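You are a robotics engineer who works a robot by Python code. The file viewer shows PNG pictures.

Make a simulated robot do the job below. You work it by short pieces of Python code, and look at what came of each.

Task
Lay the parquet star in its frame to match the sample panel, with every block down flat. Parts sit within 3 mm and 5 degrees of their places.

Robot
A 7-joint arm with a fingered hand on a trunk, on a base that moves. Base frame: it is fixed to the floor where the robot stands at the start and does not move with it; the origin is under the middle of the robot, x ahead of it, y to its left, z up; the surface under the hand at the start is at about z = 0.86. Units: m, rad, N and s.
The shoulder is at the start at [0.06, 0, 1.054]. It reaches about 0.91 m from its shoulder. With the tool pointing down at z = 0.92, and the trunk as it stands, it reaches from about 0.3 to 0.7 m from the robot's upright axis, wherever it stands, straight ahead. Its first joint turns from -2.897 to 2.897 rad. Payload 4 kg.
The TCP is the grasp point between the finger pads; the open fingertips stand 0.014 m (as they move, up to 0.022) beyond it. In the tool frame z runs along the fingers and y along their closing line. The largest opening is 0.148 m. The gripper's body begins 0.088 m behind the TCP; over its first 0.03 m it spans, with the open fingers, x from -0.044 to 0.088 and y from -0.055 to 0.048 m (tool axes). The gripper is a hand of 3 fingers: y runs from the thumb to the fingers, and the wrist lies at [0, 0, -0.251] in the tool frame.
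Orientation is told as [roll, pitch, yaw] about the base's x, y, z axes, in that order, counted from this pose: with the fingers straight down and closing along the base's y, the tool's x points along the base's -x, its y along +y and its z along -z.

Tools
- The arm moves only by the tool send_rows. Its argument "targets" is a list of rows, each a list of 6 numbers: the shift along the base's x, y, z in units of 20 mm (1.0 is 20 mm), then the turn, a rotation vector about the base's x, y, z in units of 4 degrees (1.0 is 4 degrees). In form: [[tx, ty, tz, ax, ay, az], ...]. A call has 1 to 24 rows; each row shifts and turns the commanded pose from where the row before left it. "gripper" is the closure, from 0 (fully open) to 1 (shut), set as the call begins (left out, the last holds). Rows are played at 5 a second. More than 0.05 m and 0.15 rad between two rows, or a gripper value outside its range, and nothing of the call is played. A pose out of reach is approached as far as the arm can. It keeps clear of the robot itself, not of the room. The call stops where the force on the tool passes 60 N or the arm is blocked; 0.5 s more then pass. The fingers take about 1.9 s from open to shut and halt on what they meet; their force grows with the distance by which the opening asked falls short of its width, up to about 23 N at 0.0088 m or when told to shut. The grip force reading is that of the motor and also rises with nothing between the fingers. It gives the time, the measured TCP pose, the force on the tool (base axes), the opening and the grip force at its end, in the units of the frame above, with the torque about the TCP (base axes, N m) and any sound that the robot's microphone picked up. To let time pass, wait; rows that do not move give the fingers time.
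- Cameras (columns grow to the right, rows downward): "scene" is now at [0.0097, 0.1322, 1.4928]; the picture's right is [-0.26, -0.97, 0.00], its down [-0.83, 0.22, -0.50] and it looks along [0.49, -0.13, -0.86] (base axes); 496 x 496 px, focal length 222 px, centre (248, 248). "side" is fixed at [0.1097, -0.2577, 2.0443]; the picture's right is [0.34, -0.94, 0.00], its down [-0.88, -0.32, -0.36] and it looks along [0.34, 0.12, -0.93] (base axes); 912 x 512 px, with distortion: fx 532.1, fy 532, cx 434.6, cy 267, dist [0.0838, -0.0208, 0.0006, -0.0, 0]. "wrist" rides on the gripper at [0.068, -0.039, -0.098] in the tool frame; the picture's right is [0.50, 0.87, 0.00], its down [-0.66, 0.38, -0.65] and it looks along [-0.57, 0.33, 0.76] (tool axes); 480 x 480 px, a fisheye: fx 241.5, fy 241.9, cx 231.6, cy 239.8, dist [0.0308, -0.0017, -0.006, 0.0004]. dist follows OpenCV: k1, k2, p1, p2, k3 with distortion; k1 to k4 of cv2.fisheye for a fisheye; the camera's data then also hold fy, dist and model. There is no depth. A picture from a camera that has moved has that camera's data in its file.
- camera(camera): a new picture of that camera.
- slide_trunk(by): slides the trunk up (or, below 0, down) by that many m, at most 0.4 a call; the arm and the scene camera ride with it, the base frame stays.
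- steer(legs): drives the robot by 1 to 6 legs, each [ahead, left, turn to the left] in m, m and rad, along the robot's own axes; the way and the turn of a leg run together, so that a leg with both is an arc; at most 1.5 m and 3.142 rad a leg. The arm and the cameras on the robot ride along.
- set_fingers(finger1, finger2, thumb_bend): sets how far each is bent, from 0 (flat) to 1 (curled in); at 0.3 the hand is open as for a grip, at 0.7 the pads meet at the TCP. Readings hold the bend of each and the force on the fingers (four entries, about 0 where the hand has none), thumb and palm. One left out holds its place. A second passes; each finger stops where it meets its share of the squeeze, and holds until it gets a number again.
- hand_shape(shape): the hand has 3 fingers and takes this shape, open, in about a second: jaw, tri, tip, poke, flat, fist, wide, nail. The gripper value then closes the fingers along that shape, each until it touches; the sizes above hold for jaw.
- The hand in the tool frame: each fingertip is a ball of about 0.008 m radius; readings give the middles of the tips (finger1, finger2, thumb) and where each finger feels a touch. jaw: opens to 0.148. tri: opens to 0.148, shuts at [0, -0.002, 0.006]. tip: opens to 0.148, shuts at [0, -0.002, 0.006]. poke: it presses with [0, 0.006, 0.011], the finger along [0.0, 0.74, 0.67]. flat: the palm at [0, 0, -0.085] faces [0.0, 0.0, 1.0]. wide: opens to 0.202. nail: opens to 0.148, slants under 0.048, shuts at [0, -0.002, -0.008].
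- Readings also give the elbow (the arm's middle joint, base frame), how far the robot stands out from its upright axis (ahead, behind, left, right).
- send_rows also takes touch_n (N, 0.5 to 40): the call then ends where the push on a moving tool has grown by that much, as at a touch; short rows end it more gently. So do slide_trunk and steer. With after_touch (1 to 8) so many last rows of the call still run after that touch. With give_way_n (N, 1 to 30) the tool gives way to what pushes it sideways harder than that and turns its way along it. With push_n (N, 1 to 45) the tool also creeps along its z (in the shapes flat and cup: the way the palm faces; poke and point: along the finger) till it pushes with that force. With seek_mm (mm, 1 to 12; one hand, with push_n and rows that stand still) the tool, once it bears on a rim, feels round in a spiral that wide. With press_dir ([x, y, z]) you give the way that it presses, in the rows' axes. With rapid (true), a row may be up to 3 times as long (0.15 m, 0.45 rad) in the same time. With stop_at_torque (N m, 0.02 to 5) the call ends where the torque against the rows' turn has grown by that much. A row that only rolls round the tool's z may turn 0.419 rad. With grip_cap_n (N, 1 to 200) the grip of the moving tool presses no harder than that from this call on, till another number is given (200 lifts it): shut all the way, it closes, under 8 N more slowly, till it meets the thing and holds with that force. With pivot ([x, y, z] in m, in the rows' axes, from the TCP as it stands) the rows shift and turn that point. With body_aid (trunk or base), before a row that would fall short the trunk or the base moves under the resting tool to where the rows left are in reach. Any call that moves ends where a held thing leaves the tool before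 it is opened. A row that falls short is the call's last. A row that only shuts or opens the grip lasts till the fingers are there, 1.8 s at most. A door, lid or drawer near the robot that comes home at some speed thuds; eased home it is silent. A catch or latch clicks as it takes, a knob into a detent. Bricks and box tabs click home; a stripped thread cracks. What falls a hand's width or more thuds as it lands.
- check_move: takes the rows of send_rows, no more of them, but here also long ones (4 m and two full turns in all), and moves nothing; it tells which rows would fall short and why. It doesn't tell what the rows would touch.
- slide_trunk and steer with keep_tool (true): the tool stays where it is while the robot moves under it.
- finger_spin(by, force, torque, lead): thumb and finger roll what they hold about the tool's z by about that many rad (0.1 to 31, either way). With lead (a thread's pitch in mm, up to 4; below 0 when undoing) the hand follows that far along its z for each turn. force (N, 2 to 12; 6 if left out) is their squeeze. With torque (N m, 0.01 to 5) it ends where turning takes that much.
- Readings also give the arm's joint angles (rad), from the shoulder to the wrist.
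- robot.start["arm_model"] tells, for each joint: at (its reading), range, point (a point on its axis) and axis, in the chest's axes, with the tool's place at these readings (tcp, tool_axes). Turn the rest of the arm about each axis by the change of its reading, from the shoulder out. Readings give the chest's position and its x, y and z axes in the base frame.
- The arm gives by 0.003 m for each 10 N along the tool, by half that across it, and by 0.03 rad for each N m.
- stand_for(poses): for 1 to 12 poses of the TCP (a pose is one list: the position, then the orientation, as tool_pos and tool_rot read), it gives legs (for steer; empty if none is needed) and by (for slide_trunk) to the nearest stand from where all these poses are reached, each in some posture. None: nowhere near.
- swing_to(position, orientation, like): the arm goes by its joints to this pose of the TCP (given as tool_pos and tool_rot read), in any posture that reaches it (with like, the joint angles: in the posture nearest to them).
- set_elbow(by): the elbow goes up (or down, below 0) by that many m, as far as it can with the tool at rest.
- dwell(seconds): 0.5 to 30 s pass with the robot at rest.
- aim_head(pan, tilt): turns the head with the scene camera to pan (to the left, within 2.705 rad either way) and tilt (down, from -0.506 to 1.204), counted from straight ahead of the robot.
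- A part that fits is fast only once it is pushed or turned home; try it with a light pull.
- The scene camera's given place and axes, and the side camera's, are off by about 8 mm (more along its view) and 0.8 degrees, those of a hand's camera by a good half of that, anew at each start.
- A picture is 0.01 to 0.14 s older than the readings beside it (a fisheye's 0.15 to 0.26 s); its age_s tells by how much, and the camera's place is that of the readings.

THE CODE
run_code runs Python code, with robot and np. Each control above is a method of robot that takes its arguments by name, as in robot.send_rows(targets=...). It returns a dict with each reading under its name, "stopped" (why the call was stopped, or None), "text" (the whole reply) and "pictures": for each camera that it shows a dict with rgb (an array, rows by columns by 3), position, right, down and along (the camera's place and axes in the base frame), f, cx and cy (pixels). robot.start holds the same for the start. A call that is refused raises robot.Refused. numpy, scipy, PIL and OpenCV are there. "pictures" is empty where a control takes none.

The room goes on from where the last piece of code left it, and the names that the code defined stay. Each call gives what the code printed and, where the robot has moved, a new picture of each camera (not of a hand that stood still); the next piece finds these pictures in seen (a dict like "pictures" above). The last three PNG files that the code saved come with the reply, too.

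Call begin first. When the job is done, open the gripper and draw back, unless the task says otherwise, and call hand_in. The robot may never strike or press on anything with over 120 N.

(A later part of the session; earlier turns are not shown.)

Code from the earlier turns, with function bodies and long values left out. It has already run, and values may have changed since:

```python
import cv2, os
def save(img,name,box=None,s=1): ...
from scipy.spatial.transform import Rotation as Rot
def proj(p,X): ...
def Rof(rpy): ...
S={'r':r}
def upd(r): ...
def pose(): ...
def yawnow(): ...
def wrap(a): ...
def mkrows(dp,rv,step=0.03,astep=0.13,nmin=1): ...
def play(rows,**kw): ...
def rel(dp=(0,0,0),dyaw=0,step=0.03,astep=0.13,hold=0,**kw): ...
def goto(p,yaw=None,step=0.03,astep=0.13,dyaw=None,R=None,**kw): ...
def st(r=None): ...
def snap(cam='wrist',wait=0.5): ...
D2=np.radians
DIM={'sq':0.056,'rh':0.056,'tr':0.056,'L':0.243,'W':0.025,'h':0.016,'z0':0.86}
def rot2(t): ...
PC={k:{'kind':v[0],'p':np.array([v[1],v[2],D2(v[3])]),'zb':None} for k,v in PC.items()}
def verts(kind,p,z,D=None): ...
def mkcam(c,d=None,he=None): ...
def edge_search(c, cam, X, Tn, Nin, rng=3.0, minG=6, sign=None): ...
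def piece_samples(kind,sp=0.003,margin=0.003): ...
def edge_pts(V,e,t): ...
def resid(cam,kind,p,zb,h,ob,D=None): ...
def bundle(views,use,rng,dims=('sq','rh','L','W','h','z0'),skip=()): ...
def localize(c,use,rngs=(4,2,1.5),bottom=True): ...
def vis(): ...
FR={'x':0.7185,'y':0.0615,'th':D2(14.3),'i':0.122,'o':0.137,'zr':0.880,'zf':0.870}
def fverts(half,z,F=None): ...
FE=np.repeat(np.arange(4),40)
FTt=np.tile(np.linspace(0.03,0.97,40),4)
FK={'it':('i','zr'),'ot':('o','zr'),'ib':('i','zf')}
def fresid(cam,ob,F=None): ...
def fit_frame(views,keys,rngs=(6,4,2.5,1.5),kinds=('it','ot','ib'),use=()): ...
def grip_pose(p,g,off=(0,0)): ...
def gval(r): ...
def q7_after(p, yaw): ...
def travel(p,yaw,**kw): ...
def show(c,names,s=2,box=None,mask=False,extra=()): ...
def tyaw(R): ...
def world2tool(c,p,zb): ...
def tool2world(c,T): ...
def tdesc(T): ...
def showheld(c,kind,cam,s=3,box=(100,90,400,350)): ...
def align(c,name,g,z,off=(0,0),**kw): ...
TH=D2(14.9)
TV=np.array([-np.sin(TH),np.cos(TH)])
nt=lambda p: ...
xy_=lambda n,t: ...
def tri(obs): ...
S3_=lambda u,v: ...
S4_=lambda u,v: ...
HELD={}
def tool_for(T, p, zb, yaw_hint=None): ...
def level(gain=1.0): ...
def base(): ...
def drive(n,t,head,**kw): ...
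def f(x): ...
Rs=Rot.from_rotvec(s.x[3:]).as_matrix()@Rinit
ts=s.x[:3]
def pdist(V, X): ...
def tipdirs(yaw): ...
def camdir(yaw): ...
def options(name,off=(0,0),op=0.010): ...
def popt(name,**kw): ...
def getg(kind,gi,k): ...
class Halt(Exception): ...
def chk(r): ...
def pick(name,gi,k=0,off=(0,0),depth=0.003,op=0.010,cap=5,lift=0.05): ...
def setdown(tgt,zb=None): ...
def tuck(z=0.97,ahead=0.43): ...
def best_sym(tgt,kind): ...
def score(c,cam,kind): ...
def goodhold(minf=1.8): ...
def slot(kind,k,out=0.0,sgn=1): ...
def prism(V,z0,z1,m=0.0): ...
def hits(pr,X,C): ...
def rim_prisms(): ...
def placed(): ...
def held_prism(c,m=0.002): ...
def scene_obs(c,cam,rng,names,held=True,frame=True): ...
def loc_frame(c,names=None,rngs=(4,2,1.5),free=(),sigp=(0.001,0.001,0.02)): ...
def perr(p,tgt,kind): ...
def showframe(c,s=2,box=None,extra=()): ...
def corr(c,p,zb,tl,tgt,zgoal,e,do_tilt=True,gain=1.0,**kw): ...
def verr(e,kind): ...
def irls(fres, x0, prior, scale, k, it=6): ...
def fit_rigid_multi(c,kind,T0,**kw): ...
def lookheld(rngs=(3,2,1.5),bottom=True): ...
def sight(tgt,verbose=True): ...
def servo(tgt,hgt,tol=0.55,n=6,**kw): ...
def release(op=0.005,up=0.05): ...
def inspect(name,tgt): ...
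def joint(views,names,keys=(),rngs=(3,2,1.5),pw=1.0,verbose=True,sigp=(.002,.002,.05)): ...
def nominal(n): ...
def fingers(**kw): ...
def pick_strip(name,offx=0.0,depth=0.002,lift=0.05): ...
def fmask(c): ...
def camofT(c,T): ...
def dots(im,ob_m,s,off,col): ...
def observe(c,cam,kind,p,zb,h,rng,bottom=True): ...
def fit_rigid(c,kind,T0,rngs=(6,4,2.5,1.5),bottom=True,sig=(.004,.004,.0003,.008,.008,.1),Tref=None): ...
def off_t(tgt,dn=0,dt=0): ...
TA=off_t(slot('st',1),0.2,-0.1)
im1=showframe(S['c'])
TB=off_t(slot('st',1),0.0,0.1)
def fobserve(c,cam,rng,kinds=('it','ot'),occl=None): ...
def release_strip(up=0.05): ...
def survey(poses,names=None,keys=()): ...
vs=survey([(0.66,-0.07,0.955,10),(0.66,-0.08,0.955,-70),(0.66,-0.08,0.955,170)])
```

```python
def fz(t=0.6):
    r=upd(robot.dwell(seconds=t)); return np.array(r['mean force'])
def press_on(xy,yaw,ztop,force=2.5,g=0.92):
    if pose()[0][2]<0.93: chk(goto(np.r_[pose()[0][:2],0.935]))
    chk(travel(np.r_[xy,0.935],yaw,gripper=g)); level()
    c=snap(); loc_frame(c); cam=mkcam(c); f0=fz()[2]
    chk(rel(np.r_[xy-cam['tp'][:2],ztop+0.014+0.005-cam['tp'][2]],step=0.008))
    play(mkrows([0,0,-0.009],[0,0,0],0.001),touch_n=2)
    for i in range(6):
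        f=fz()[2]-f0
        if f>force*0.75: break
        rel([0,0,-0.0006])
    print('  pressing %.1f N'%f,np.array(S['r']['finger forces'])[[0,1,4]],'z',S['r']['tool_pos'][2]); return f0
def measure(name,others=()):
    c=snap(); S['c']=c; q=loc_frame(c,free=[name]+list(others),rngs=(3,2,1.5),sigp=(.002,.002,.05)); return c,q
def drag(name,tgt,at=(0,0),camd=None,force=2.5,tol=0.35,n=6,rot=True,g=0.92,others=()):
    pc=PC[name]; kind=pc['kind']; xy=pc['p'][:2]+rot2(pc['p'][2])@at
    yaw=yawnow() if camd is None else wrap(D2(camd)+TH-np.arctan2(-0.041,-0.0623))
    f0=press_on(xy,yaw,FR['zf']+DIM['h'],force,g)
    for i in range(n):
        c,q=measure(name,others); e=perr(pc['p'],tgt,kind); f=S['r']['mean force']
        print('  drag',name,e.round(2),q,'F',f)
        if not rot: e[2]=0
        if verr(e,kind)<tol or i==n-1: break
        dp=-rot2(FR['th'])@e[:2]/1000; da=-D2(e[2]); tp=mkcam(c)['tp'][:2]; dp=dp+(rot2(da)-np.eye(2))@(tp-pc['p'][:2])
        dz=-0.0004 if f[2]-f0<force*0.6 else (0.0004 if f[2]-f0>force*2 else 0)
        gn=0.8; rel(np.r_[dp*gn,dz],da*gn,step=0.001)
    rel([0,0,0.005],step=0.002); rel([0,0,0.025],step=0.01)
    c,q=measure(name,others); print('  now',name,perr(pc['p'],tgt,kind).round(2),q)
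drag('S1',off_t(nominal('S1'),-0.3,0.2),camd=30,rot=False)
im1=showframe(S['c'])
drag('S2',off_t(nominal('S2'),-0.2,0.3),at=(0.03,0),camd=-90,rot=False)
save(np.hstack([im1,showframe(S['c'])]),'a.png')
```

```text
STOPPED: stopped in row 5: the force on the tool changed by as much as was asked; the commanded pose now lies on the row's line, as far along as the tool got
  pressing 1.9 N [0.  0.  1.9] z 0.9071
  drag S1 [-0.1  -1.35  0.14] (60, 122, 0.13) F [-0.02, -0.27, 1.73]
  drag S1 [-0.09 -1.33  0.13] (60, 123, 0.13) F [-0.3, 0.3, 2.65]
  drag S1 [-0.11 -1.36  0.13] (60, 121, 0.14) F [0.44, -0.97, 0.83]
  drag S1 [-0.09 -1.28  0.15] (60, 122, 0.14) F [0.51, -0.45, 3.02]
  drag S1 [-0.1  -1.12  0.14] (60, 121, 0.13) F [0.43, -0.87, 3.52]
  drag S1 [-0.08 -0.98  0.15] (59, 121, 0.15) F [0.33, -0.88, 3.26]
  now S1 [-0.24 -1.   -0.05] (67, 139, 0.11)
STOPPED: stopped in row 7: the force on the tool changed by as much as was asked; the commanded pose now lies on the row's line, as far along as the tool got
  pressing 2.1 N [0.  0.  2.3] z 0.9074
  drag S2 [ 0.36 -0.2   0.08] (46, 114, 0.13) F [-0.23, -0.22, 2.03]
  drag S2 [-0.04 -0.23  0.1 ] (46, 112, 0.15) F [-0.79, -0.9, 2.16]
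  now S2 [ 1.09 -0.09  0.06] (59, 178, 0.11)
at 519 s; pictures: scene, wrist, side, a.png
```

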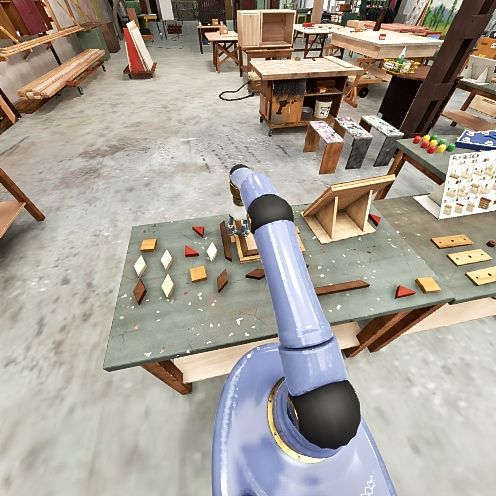

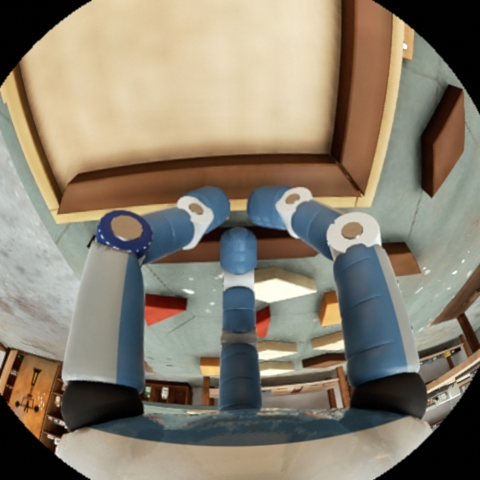

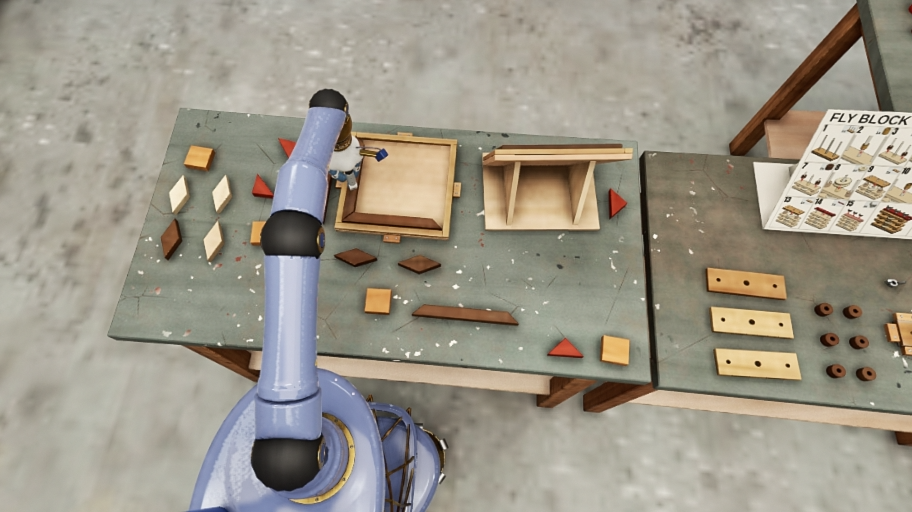

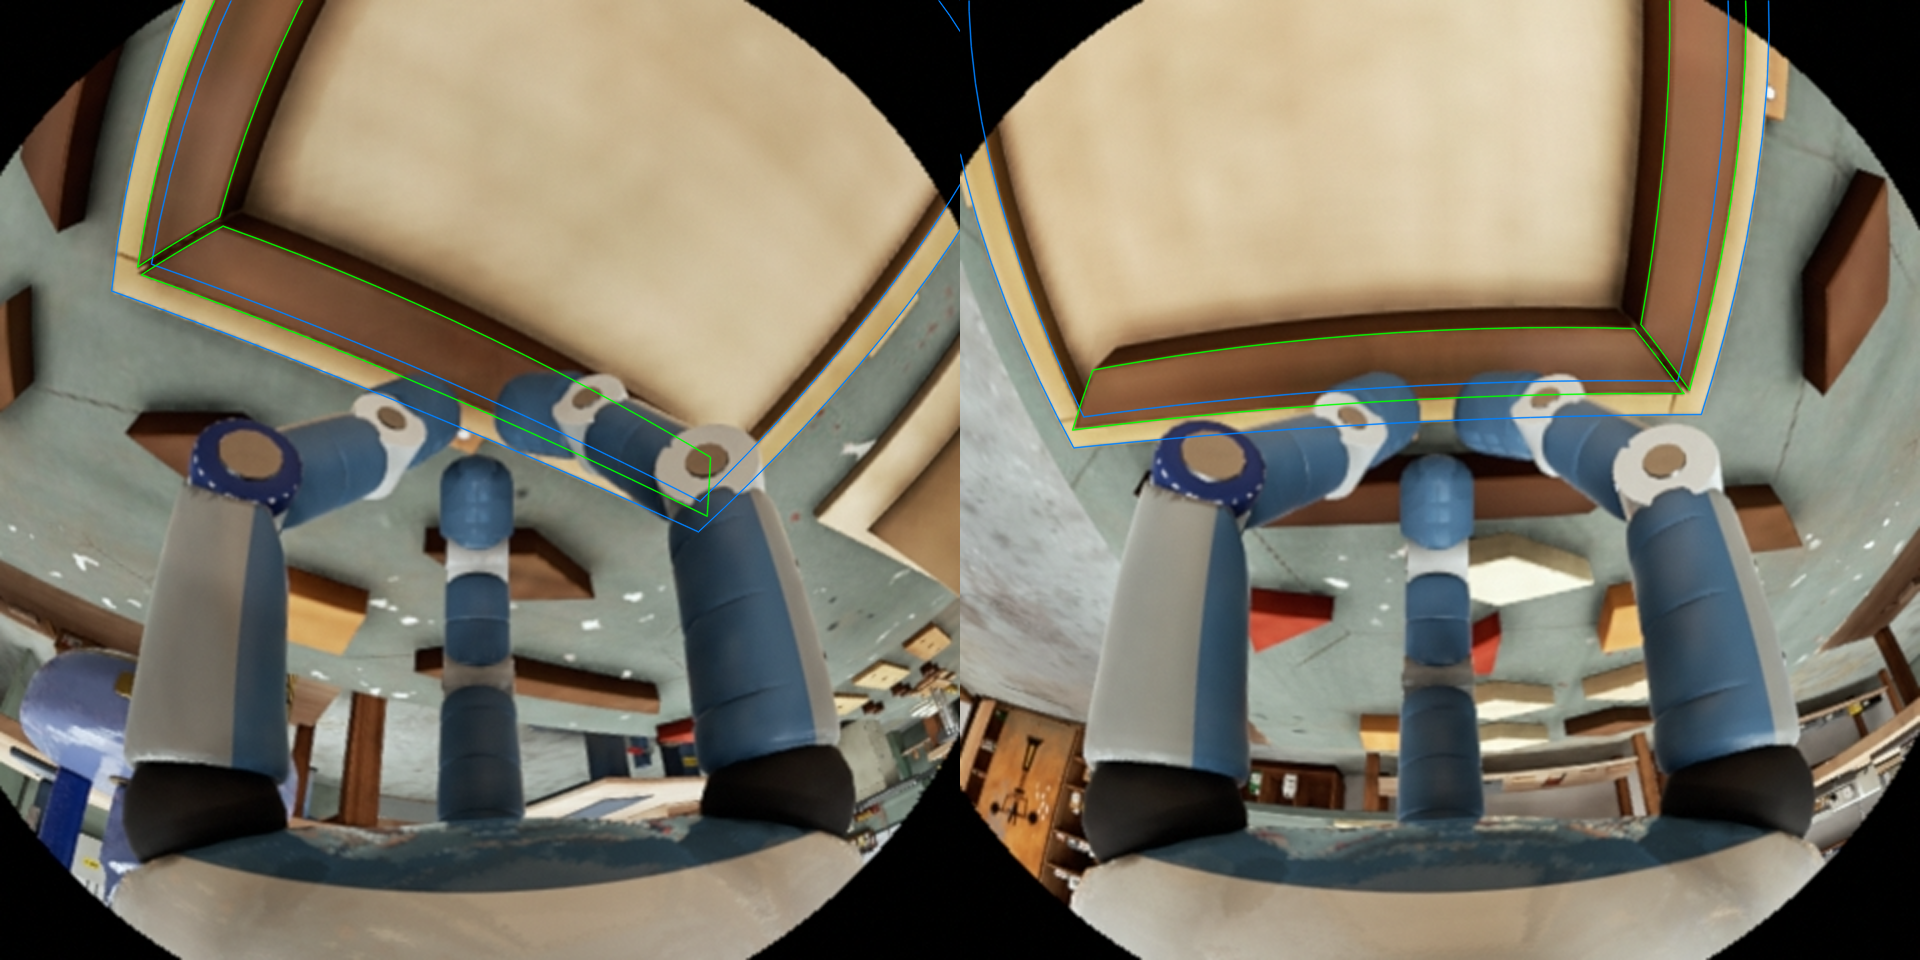

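```python
chk(goto(np.r_[xy_(0.64,-0.12),0.97]))
r=upd(robot.hand_shape(shape='poke')); print(r['text'])
c=snap(); c2=snap('scene',0)
for g_ in (0.5,1.0):
    r=play([[0]*6]*2,gripper=g_); print(r['fingertips'],r['bend'])
save(c['rgb'],'a.png',s=1.5)
```

```text
clock: 521.4
tool_pos: [0.6488, 0.047, 0.9701]
tool_rot: [0.003, -0.002, 1.244]
force: [-1.0, 0.1, 0.1]
moment: [0.0, -0.04, -0.04]
gripper_width: 0.0001
grip_force: 0.0
shape: poke
bend: [0.77, 0.78, 0.92]
finger forces: [0.0, 0.0, 0.0, 0.0, 0.0, 0.0]
fingertips: [[0.0149, 0.0081, -0.0286], [-0.0149, 0.0088, -0.0301], [-0.0001, 0.0055, 0.0039]]
joint angles: [0.115, 0.853, -0.031, 1.164, 0.031, 1.126, -2.705]
elbow: [0.3465, 0.0136, 1.3259]
trunk travel left (down, up): [-0.569, 0.021]
robot x, y, heading: [0.0087, -0.0449, 0.258]
stands out: [0.691, 0.324, 0.324, 0.296]
chest position: [0.0125, -0.0441, 1.1343]
chest axes: [[0.9664, 0.257, -0.0001], [-0.257, 0.9664, 0.0], [0.0001, 0.0001, 1.0]]
head pan, tilt: [-0.201, 0.85]
[[0.0157, 0.0092, -0.0327], [-0.0167, 0.0095, -0.0306], [0.0002, -0.0004, 0.006]] [0.78, 0.78, 0.89]
[[0.0157, 0.0092, -0.0327], [-0.0167, 0.0095, -0.0306], [0.0002, -0.0004, 0.006]] [0.78, 0.78, 0.89]
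at 528 s; pictures: scene, wrist, side, a.png
```

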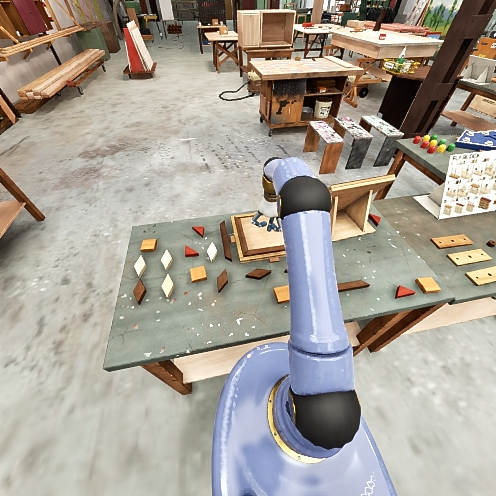

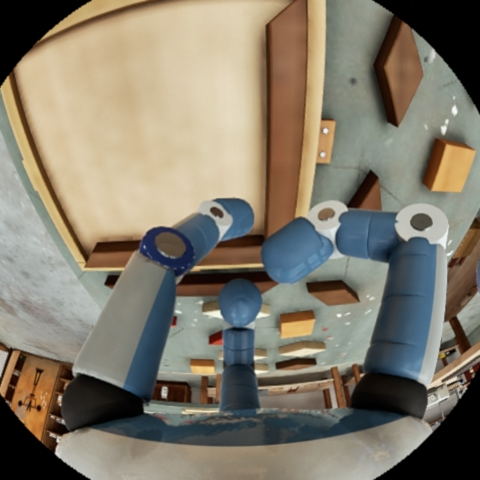

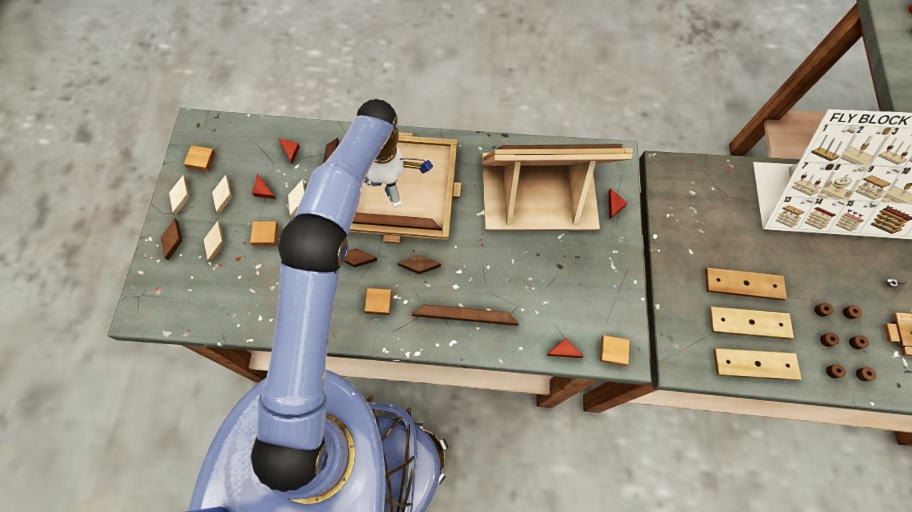

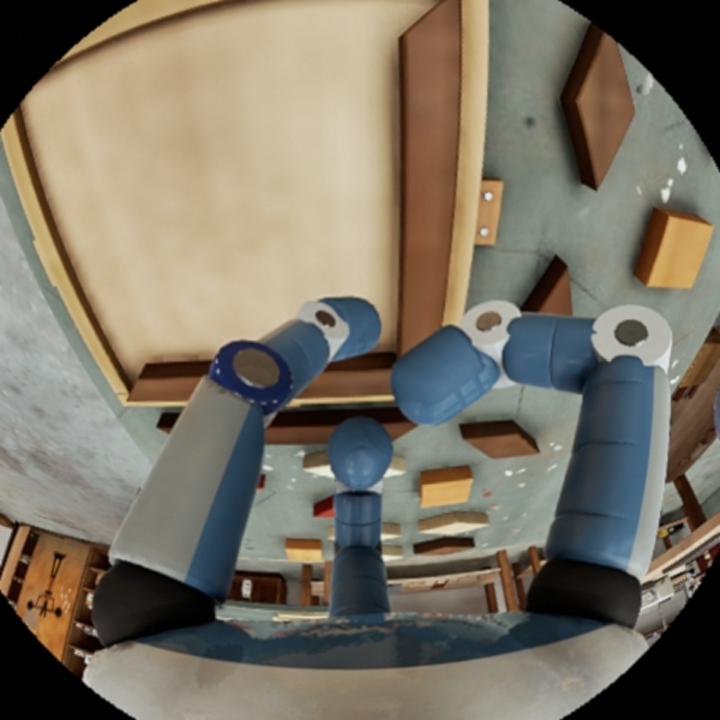

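```python
fmask3=fmask
def fmask(c):
    if 'fm3' in c: return c['fm3']
    if c.get('model')=='fisheye' and c['tips'][0][2]<-0.02:
        im=c['rgb'].astype(int)
        blue=cv2.morphologyEx((((im[...,2]-im[...,0])>14)&((im[...,2]-im[...,1])>3)).astype(np.uint8),cv2.MORPH_OPEN,np.ones((3,3),np.uint8))
        m=cv2.dilate(blue,cv2.getStructuringElement(cv2.MORPH_ELLIPSE,(7,7)))
        for a_,b_,w in(((166,250),(212,214),46),((160,262),(105,400),72),((420,222),(327,220),50),((418,250),(388,400),74),((240,300),(238,410),40)): cv2.line(m,a_,b_,1,w)
        cv2.circle(m,(166,250),33,1,-1); cv2.circle(m,(420,222),31,1,-1); cv2.line(m,(327,213),(330,250),1,34); m[400:]=1
        yy,xx=np.mgrid[:480,:480]; m[np.hypot(xx-231.6,yy-239.8)>266]=1; m[:3]=1; m[:,:3]=1; m[:,-3:]=1
        c['fm3']=m>0; return c['fm3']
    return fmask3(c)
def poke_shape():
    if S['r']['shape']!='poke': upd(robot.hand_shape(shape='poke'))
    play([[0]*6]*2,gripper=0.5)
def push(name,pt,nrm,dvec,amount,yaw=None,depth=0.004,gap=0.003,step=0.0006,nmax=16,watch=()):
    # pt,nrm: contact point and outward normal in the block's frame; dvec: world direction; amount in mm
    pc=PC[name]; p0=pc['p'].copy(); dvec=np.array(dvec)/np.linalg.norm(dvec); nw=rot2(p0[2])@(np.array(nrm)/np.linalg.norm(nrm))
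    ball=p0[:2]+rot2(p0[2])@pt+nw*0.008-dvec*gap
    if yaw is None: yaw=wrap(np.arctan2(-nw[1],-nw[0])-np.pi/2)
    if pose()[0][2]<0.93: chk(goto(np.r_[pose()[0][:2],0.935]))
    poke_shape(); chk(travel(np.r_[ball,0.935],yaw)); level()
    zt=FR['zf']+DIM['h']
    for z in(zt+0.019,zt-depth+0.006):
        c=snap(); loc_frame(c); cam=mkcam(c); tip=cam['tR']@np.r_[c['tips'][2][:2],0]
        chk(rel(np.r_[ball-cam['tp'][:2]-tip[:2],z-cam['tp'][2]],step=0.004,touch_n=3))
    keep={n:PC[n]['p'].copy() for n in (name,)+tuple(watch)}
    c,q=measure(name,watch); b={n:PC[n]['p'].copy() for n in keep}; cp=lambda p:p[:2]+rot2(p[2])@pt; log=[]
    for i in range(nmax):
        r=rel(np.r_[dvec*step,0],step=0.001); c,q=measure(name,watch); mv=(cp(pc['p'])-cp(b[name]))@dvec*1000; log.append(round(mv,2))
        if mv>amount-0.3 or np.linalg.norm(S['r']['mean force'])>2.5: break
    print('  pushed',name,log,'F',S['r']['mean force'])
    for n in keep: PC[n]['p']=keep[n]+PC[n]['p']-b[n]
    rel(np.r_[-dvec*0.003,0.001],step=0.002); rel([0,0,0.035],step=0.01)
    print('  est',{n:perr(PC[n]['p'],nominal(n),PC[n]['kind']).round(2) for n in keep})
PC['S2']['p']=off_t(nominal('S2'),1.15,0.1); PC['S1']['p']=off_t(nominal('S1'),-0.2,-0.9)
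push('S1',(0.101,0.007),(1,1),TV,1.1)
save(showframe(S['c']),'a.png')
```

```text
pushed S1 [np.float64(0.12), np.float64(0.59), np.float64(-0.15), np.float64(-0.29), np.float64(0.09), np.float64(-0.19), np.float64(0.45), np.float64(0.07), np.float64(-0.09), np.float64(0.82)] F [1.65, -1.23, 0.03]
  est {'S1': array([-0.31, -0.08, -0.01])}
at 551 s; pictures: scene, wrist, side, a.png
```

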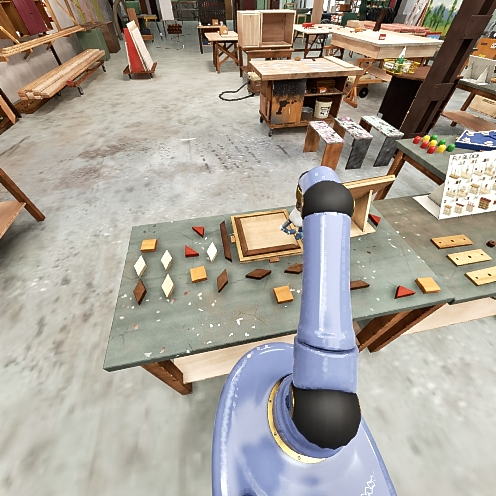

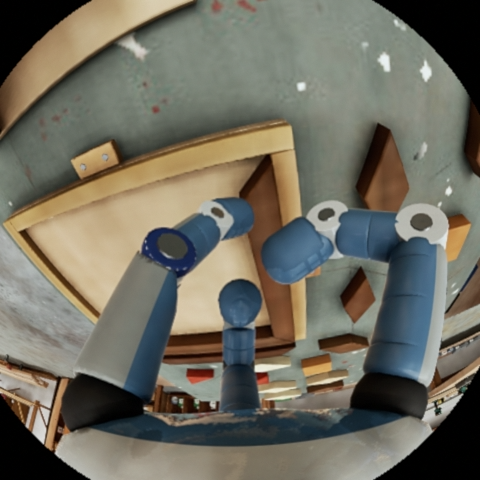

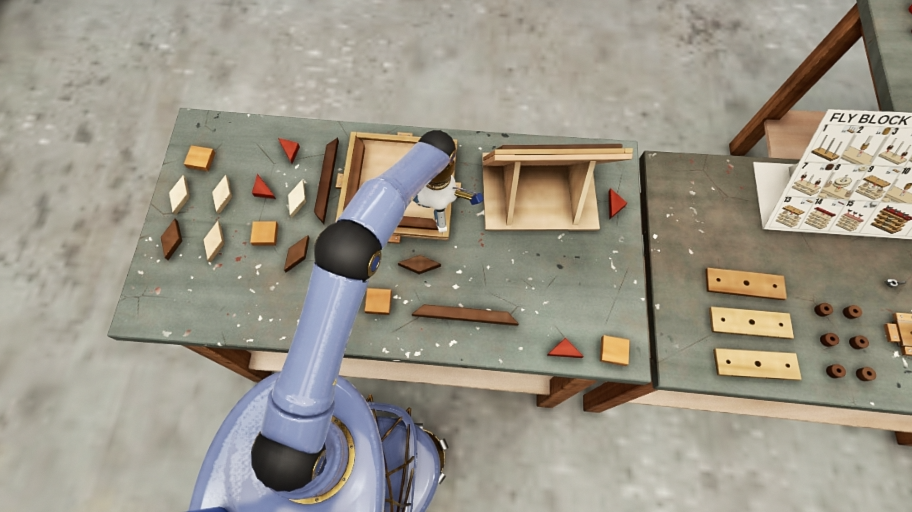

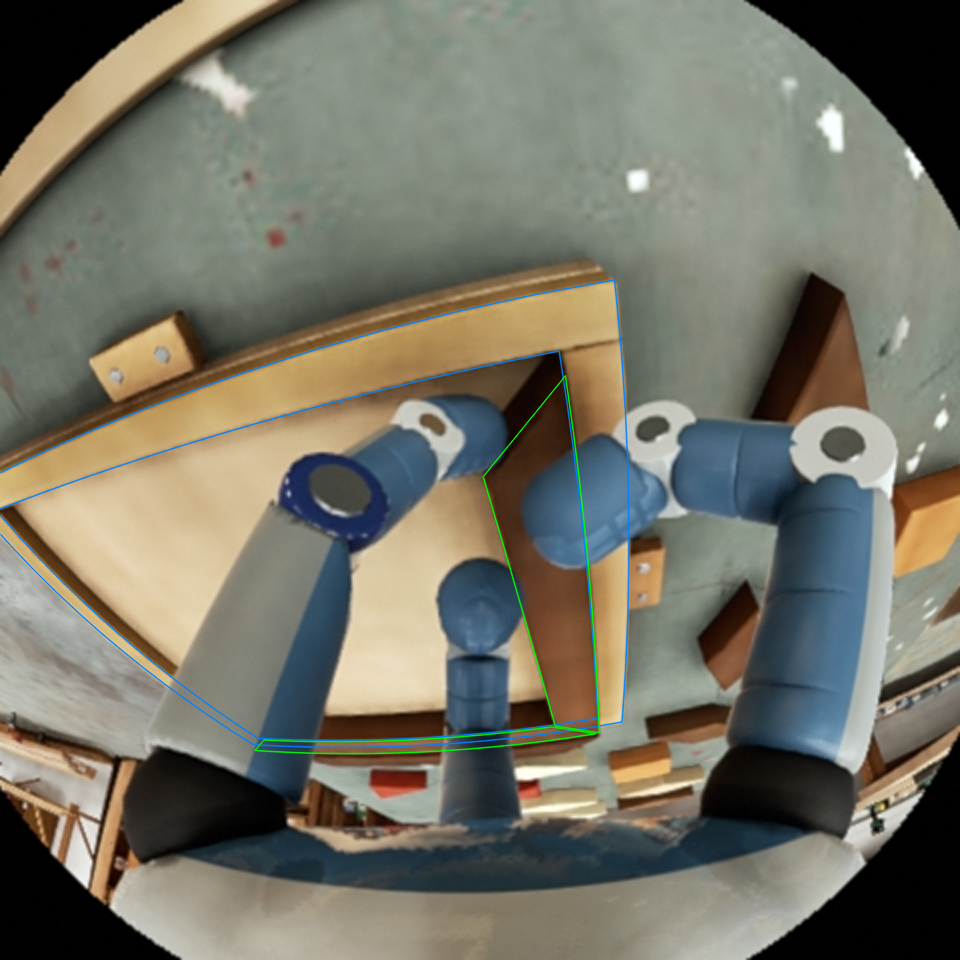

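```python
# distance of hand camera / hand / wrist to the sample stand (panel box, ribs and foot as one hull of points)
_u,_v,_w=np.meshgrid(np.linspace(-.1375,.1375,29),np.linspace(-.1375,.1375,29),[0,-0.015,-0.03])
STAND=np.c_[_u.ravel(),_v.ravel(),_w.ravel()]@Rs.T+ts
ex=[]
for a_ in np.linspace(0,1,15):
    for b_ in np.linspace(0,1,15):
        n_=0.599+0.022*a_+0.235*b_; t_=-0.349-0.27*a_+0.02*b_; ex.append(np.r_[xy_(n_,t_),0.872])
for t0_,n0_ in((-0.405,0.612),(-0.565,0.626)):
    for a_ in np.linspace(0,1,15):
        for b_ in np.linspace(0,1,10):
            z_=0.872+0.2*a_; n1=n0_+0.058*a_; n2=n0_+0.17-0.112*a_; ex.append(np.r_[xy_(n1+(n2-n1)*b_,t0_+0.01),z_])
STAND=np.vstack([STAND,ex])
HAND=[((0.062,-0.041,-0.097),0.022),((0.072,-0.046,-0.112),0.022),((0,0,-0.11),0.05),((0,0,-0.15),0.04),((0,0,-0.2),0.038),((0,0,-0.251),0.042)]+[((0.058*np.cos(a_),0.058*np.sin(a_),-0.04),0.018) for a_ in D2(np.array([30,150,270]))]
def stand_clear(p,R): return min(np.linalg.norm(STAND-(p+R@np.array(o)),axis=1).min()-r_ for o,r_ in HAND)
def travel(p,yaw,minclear=0.015,**kw):
    d,q=q7_after(p,yaw); p0=pose()[0]; y0=yawnow()
    cl=min(stand_clear(p0+(np.array(p)-p0)*s_,Rof([0,0,y0+d*s_])) for s_ in np.linspace(0.1,1,10))
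    if cl<minclear: raise Halt('too near the sample stand: %.3f'%cl)
    return goto(p,dyaw=d,**kw)
print('clear now',stand_clear(*pose()))
chk(goto(np.r_[xy_(0.64,-0.12),0.955])); upd(robot.hand_shape(shape='jaw'))
vs=survey([(0.64,-0.13,0.955,-40),(0.64,-0.13,0.955,30),(0.65,-0.13,0.955,170)])
chk(goto(np.r_[xy_(0.45,-0.13),0.97])); chk(drive(-0.02,-0.25,TH))
pick_strip('S3',offx=-0.015)
save(np.hstack([showframe(vs[0]),showheld(S['c'],'st',S['c']['cm'],2,(0,0,480,480))]),'a.png')
```

```text
clear now 0.0614525312830124
  med 0.1 1072 S1[-0.2 -0.1  0. ] S2[ 1.5  0.1 -0.1]
base n,t [-0.016 -0.246] head 14.6 clock 574.7
[[0.0396, 0.0225, 0.005], [-0.0396, 0.0234, 0.0065], [-0.0007, -0.0342, 0.0062]] [0.49, 0.49, 0.56]
S3 [ 454.2 -206.5] -75.4 moved [-2.1 -0. ] (253, 0.23)
  at grip: off [ 0.5 -0.  -0.4] 0.1 (283, 0.13) in hand t=[-15.1   0.6  22.4] rpy=[0.1 0.2 0.1]
   [[0.0396, 0.0247, 0.0056], [-0.0399, 0.0257, 0.0064], [-0.0004, -0.014, 0.0063]] [1.4, 1.2, 0.0, 0.0, 3.0, 0.0] [0.49, 0.49, 0.67] 2.5
   in hand t=[-15.3   4.9  22.4] rpy=[0.2 0.4 0.2] (221, 0.14, 0.68)
at 585 s; pictures: scene, wrist, side, a.png
```

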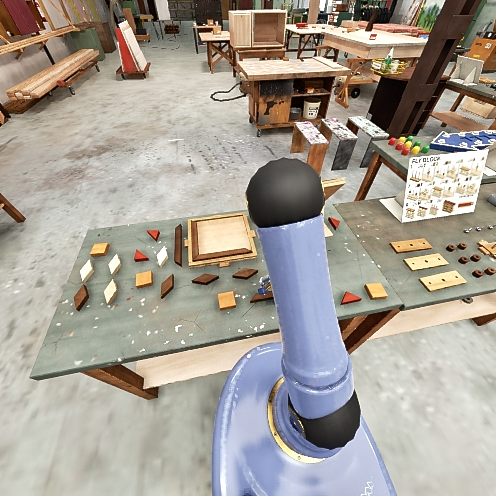

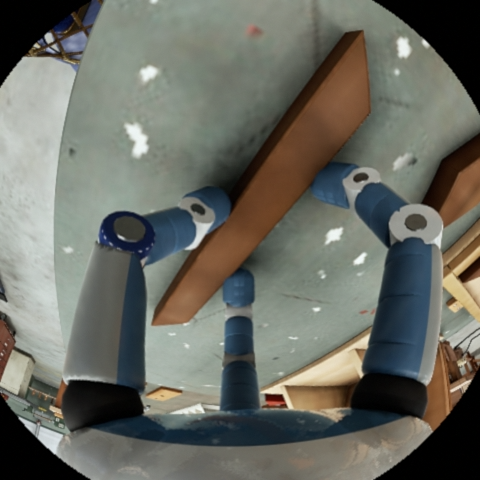

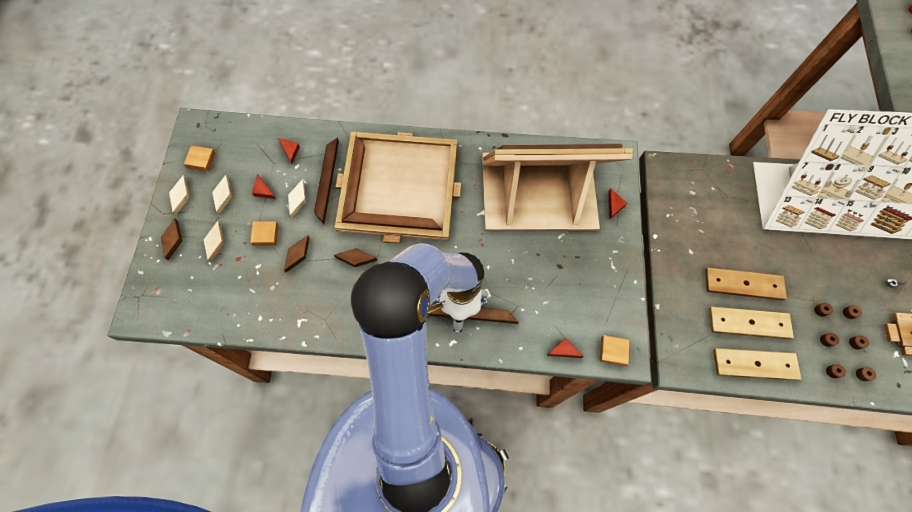

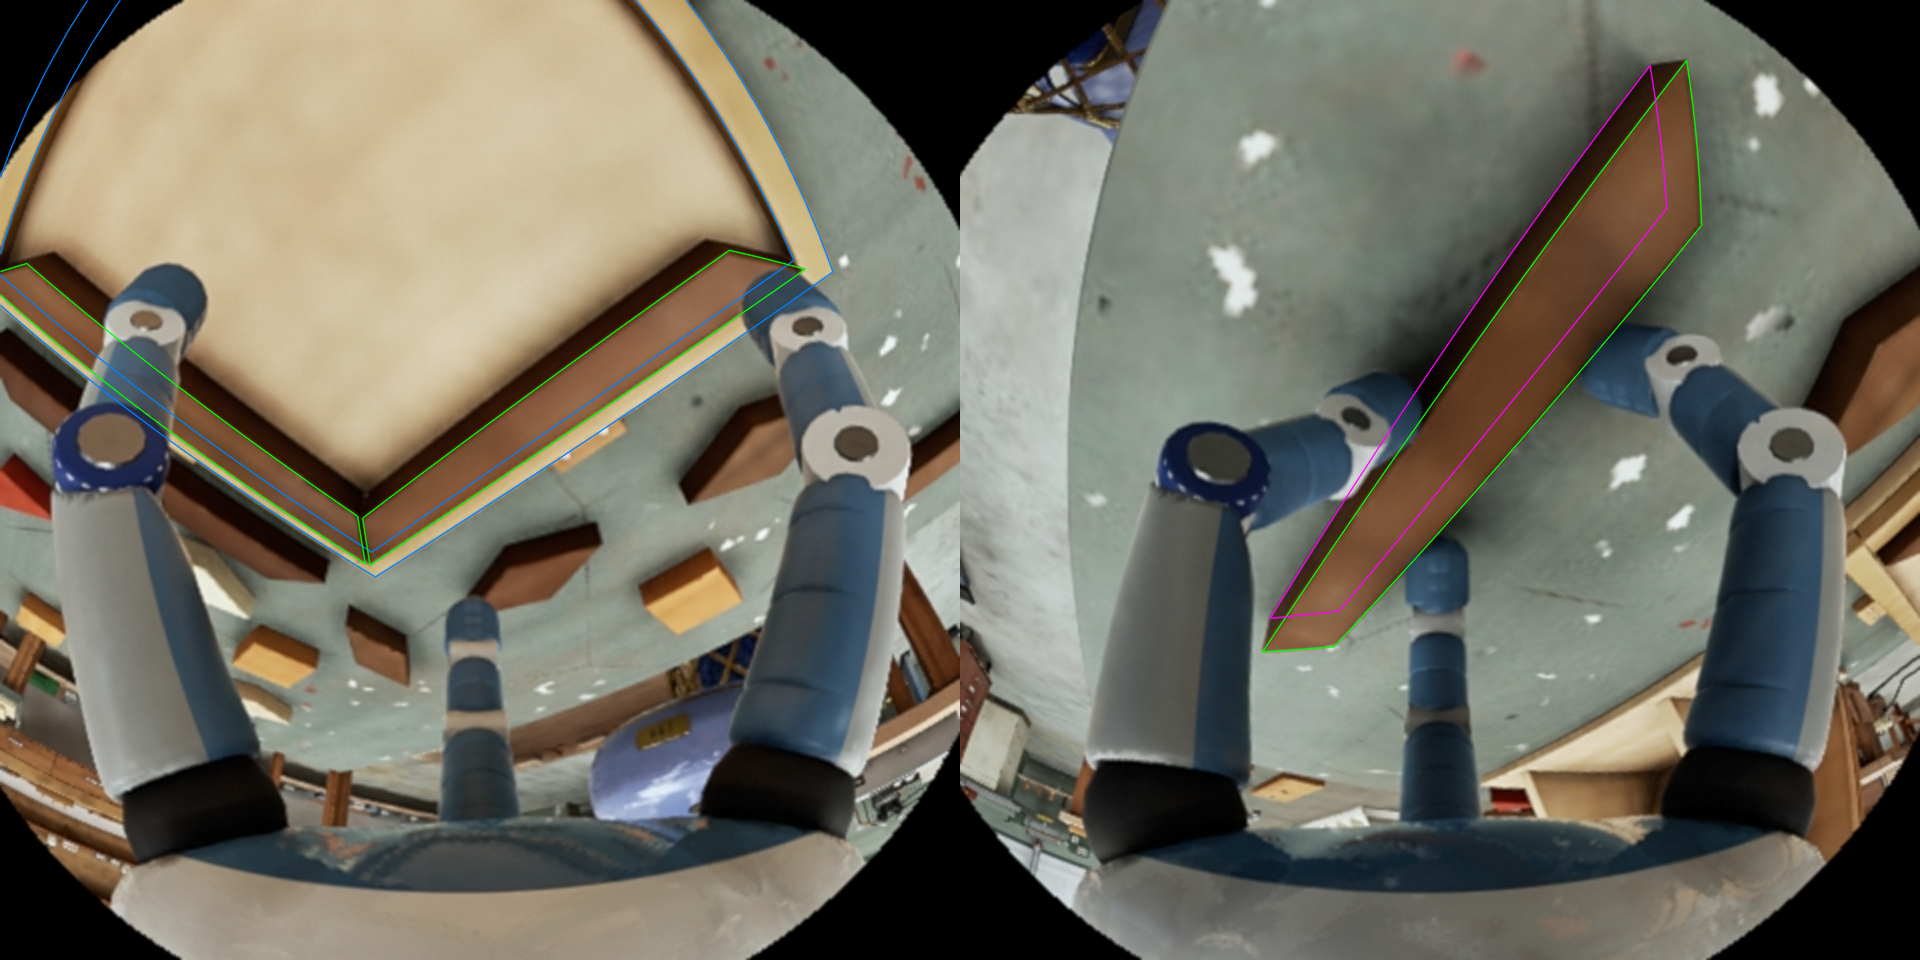

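```python
def fine(dxy,dyaw=0.0,**kw):
    L=0.251+0.02; w=np.array([dxy[1]/L,-dxy[0]/L,dyaw]); return play(mkrows(np.r_[np.array(dxy)*0.251/L,0],w,0.004,0.03),**kw)
def servo(tgt,hgt,tol=0.45,n=8,htol=0.0012,**kw):
    kind=PC[HELD['name']]['kind']; acc=np.zeros(2)
    for i in range(n):
        c,p,zb,tl,e=sight(tgt); dh=zb-FR['zf']-hgt
        if verr(e,kind)<tol and abs(dh)<htol: return True
        if np.linalg.norm(e[:2])>8 or abs(e[2])>8: raise Halt('large error')
        if i==n-1: break
        tp=mkcam(c)['tp'][:2]; da=-D2(e[2]); dxy=tgt[:2]-p[:2]+(rot2(da)-np.eye(2))@(tp-p[:2])
        if np.linalg.norm(dxy)<0.0013 and abs(dh)<htol and np.linalg.norm(acc+dxy)<0.0022:
            gn=0.85; chk(fine(dxy*gn,da*gn,**kw)); acc+=dxy*gn
        else: chk(corr(c,p,zb,tl,tgt,FR['zf']+hgt,e,do_tilt=False,**kw))
    return False
r=fingers(thumb_bend=0.85); upd(robot.dwell(seconds=0.6)); print(S['r']['finger forces'],S['r']['fingertips'])
c,q=lookheld(); HELD['Tref']=HELD['T']
chk(rel([0,0,0.012],step=0.003)); c,q=lookheld(); print(tdesc(HELD['T']),q); st()
if abs(HELD['T'][1][2]-0.0224)>0.002 or q[2]<0.45: raise Halt('check')
chk(rel([0,0,0.055],step=0.012))
TA=off_t(slot('st',3),0.1,-0.1); p,yaw=tool_for(HELD['T'],TA,FR['zf']+0.03)
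chk(goto(np.r_[xy_(0.44,-0.235),0.955],step=0.015))
chk(travel(np.r_[xy_(0.44,-0.235),0.955],yaw,astep=0.07)); chk(drive(0.003,-0.22,TH))
c,q=lookheld(); print(tdesc(HELD['T']),q); p,yaw=tool_for(HELD['T'],TA,FR['zf']+0.03)
print(robot.check_move(targets=[list((p+[0,0,0.015]-pose()[0])/0.02)+[0,0,0]])['text'][:60],stand_clear(p,Rof([0,0,yaw])))
chk(travel(p+[0,0,0.015],yaw,step=0.015)); level(); chk(goto(p,step=0.008)); st()
print(servo(TA,0.0215)); save(showframe(S['c']),'a.png')
```

```text
[2.7, 2.7, 0.0, 0.1, 5.5, 0.0] [[0.0399, 0.0254, 0.0055], [-0.0401, 0.0262, 0.0067], [-0.0002, -0.0115, 0.0049]]
in hand t=[-15.    5.8  21.9] rpy=[-2.8  0.3  0.2] (221, 0.19, 0.69)
pos [0.4508, -0.1919, 0.8949] rot [-0.004, -0.001, -1.319] F [-0.04, 0.27, -0.78] w 0.0404 ff [2.7, 2.8, 0.1, 0.0, 5.4] q [-0.311, 0.501, -0.538, 2.26, 0.531, 0.504, -0.635]
base n,t [ 0.003 -0.219] head 15.6 clock 598.9
in hand t=[-14.9   5.8  21.9] rpy=[-2.8  0.6  0.2] (224, 0.23, 0.55)
every row is in reach
fingertips at the last pose, as now be 0.03422112613348055
pos [0.7353, -0.0553, 0.925] rot [-0.001, -0.001, 0.253] F [0.5, -0.4, -0.4] w 0.0405 ff [2.8, 2.9, 0.0, 0.0, 5.5] q [-0.021, 1.11, -0.168, 0.812, 0.159, 1.229, -1.663]
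  err [ 3.43  1.08 -0.09] h 30.8 tilt [-2.2  0.6] (157, 0.22, 0.57) (95, 164, 0.17)
  err [0.94 0.17 0.01] h 22.1 tilt [-2.3  0.7] (156, 0.22, 0.55) (116, 155, 0.2)
  err [-0.37 -0.51  0.06] h 21.4 tilt [-2.2  1.2] (156, 0.24, 0.58) (116, 156, 0.17)
  err [-0.42 -0.59  0.02] h 21.4 tilt [-2.2  1.2] (157, 0.24, 0.57) (116, 156, 0.16)
  err [-0.02  0.45  0.01] h 21.9 tilt [-2.2  1.2] (158, 0.22, 0.56) (117, 160, 0.19)
  err [-0.    0.46  0.01] h 21.9 tilt [-2.2  1.2] (158, 0.24, 0.57) (117, 161, 0.19)
  err [-0.03  0.47  0.02] h 21.9 tilt [-2.2  1.2] (158, 0.23, 0.59) (117, 161, 0.2)
  err [ 0.24 -0.48  0.05] h 21.9 tilt [-2.3  0.7] (156, 0.23, 0.6) (119, 151, 0.18)
False
at 612 s; pictures: scene, wrist, side, a.png
```

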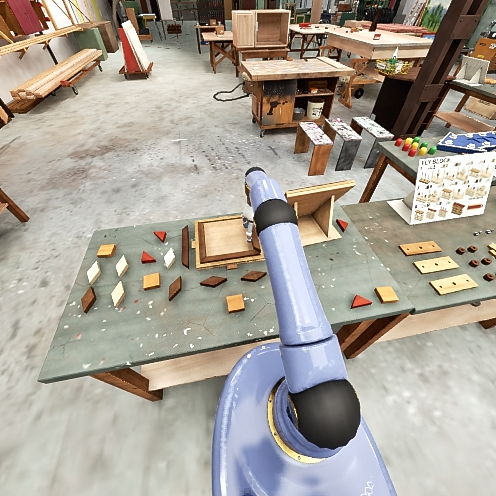

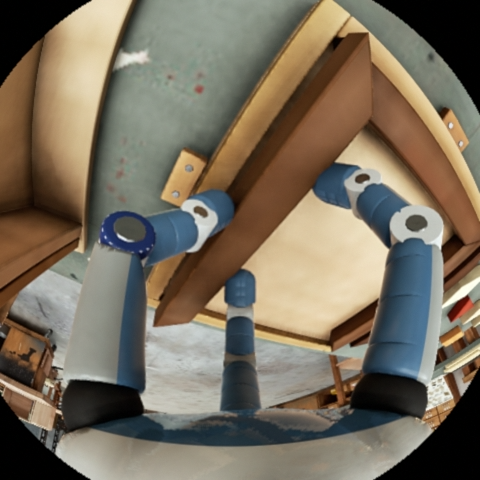

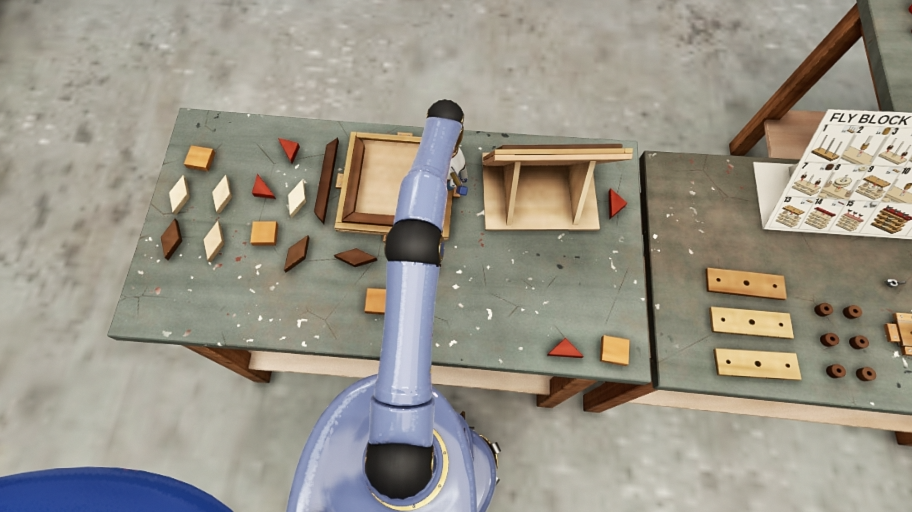

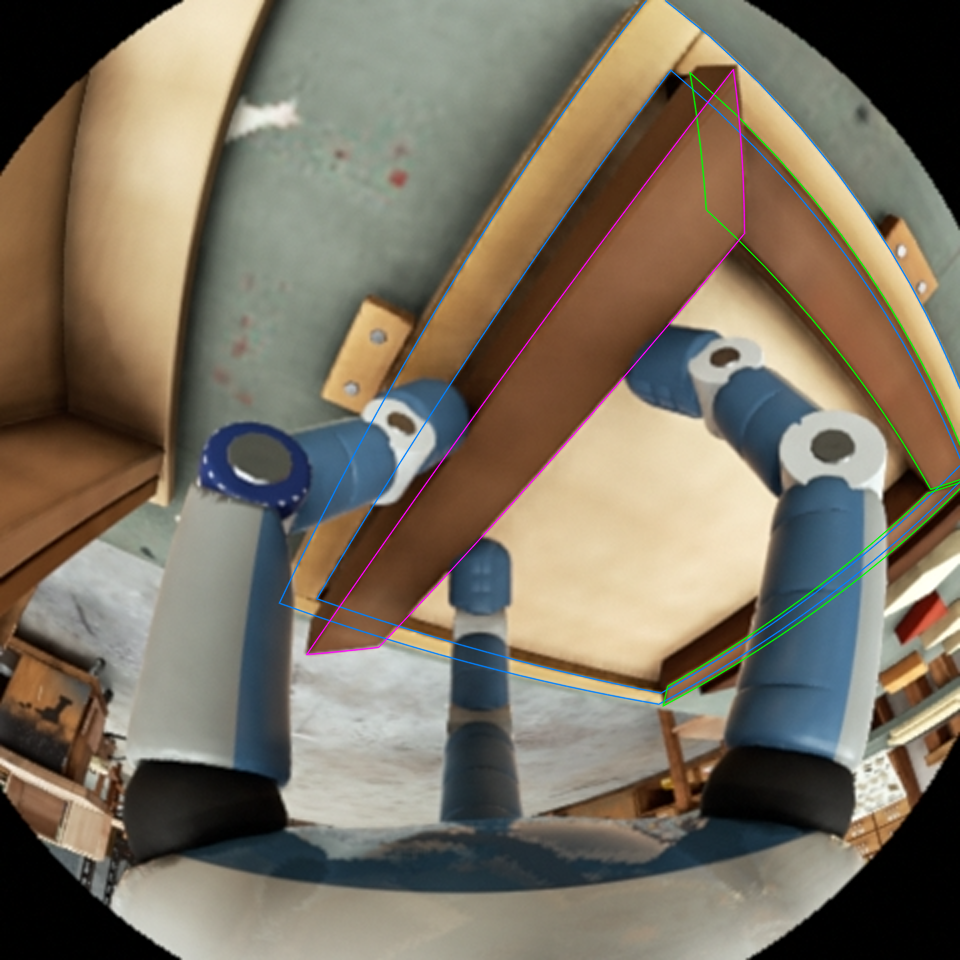

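```python
HELD['Tref']=HELD['T']
c,p,zb,tl,e=sight(TA); corr(c,p,zb,tl,TA,FR['zf']+0.0225,e,do_tilt=True)
print(servo(TA,0.0215,tol=0.55,n=5))
def lower(tgt,heights,tol=0.75,tn=2.5,n=3):
    for hgt in heights:
        c=S['c']; p,zb,tl=tool2world(c,HELD['T']); e=perr(p,tgt,PC[HELD['name']]['kind'])
        dz=FR['zf']+hgt-zb; dxy=(tgt[:2]-p[:2])*0.5
        r=play(mkrows(np.r_[dxy,dz],[0,0,0],0.0013),touch_n=tn)
        if r['stopped']: sight(tgt); return False
        servo(tgt,hgt,tol=tol,n=n,htol=0.0015)
    return True
print(lower(TA,[0.0155,0.0105,0.006,0.0035])); st()
save(showframe(S['c']),'a.png')
```

```text
err [ 0.37 -0.51  0.11] h 21.7 tilt [-2.6  0.8] (156, 0.24, 0.59) (118, 153, 0.16)
  err [-0.15  0.25  0.03] h 22.9 tilt [0.2 0.4] (157, 0.22, 0.6) (116, 170, 0.16)
  err [0.09 0.27 0.04] h 21.4 tilt [0.2 0.4] (153, 0.23, 0.6) (114, 167, 0.18)
True
  err [ 0.34 -0.54 -0.04] h 14.9 tilt [0.3 0.4] (154, 0.19, 0.61) (92, 163, 0.15)
  err [ 0.07 -0.29  0.01] h 10.6 tilt [0.3 0.4] (155, 0.21, 0.62) (88, 163, 0.17)
  err [-1.16 -0.23 -0.81] h 5.8 tilt [0.2 0.7] (136, 0.39, 0.35) (89, 162, 0.21)
  err [ 0.11 -0.02 -1.1 ] h 6.8 tilt [ 0.3 -0.2] (121, 0.3, 0.39) (98, 168, 0.22)
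  err [-0.14  0.14 -1.  ] h 6.3 tilt [ 0.3 -0.2] (118, 0.33, 0.33) (94, 173, 0.22)
STOPPED: stopped in row 3: the force on the tool changed by as much as was asked; the commanded pose now lies on the row's line, as far along as the tool got
  (refit, score 0.35 -> 0.39)
  err [-7.24 -0.35 -1.82] h 5.4 tilt [ 0.3 -0.3] (90, 0.21, 0.39) (97, 165, 0.21)
False
pos [0.7337, -0.0574, 0.8992] rot [0.049, -0.02, 0.275] F [-0.25, 0.58, 0.99] w 0.0406 ff [3.7, 2.4, 0.1, 0.1, 5.1] q [-0.005, 1.117, -0.168, 0.883, 0.22, 1.141, -1.737]
at 623 s; pictures: scene, wrist, side, a.png
```

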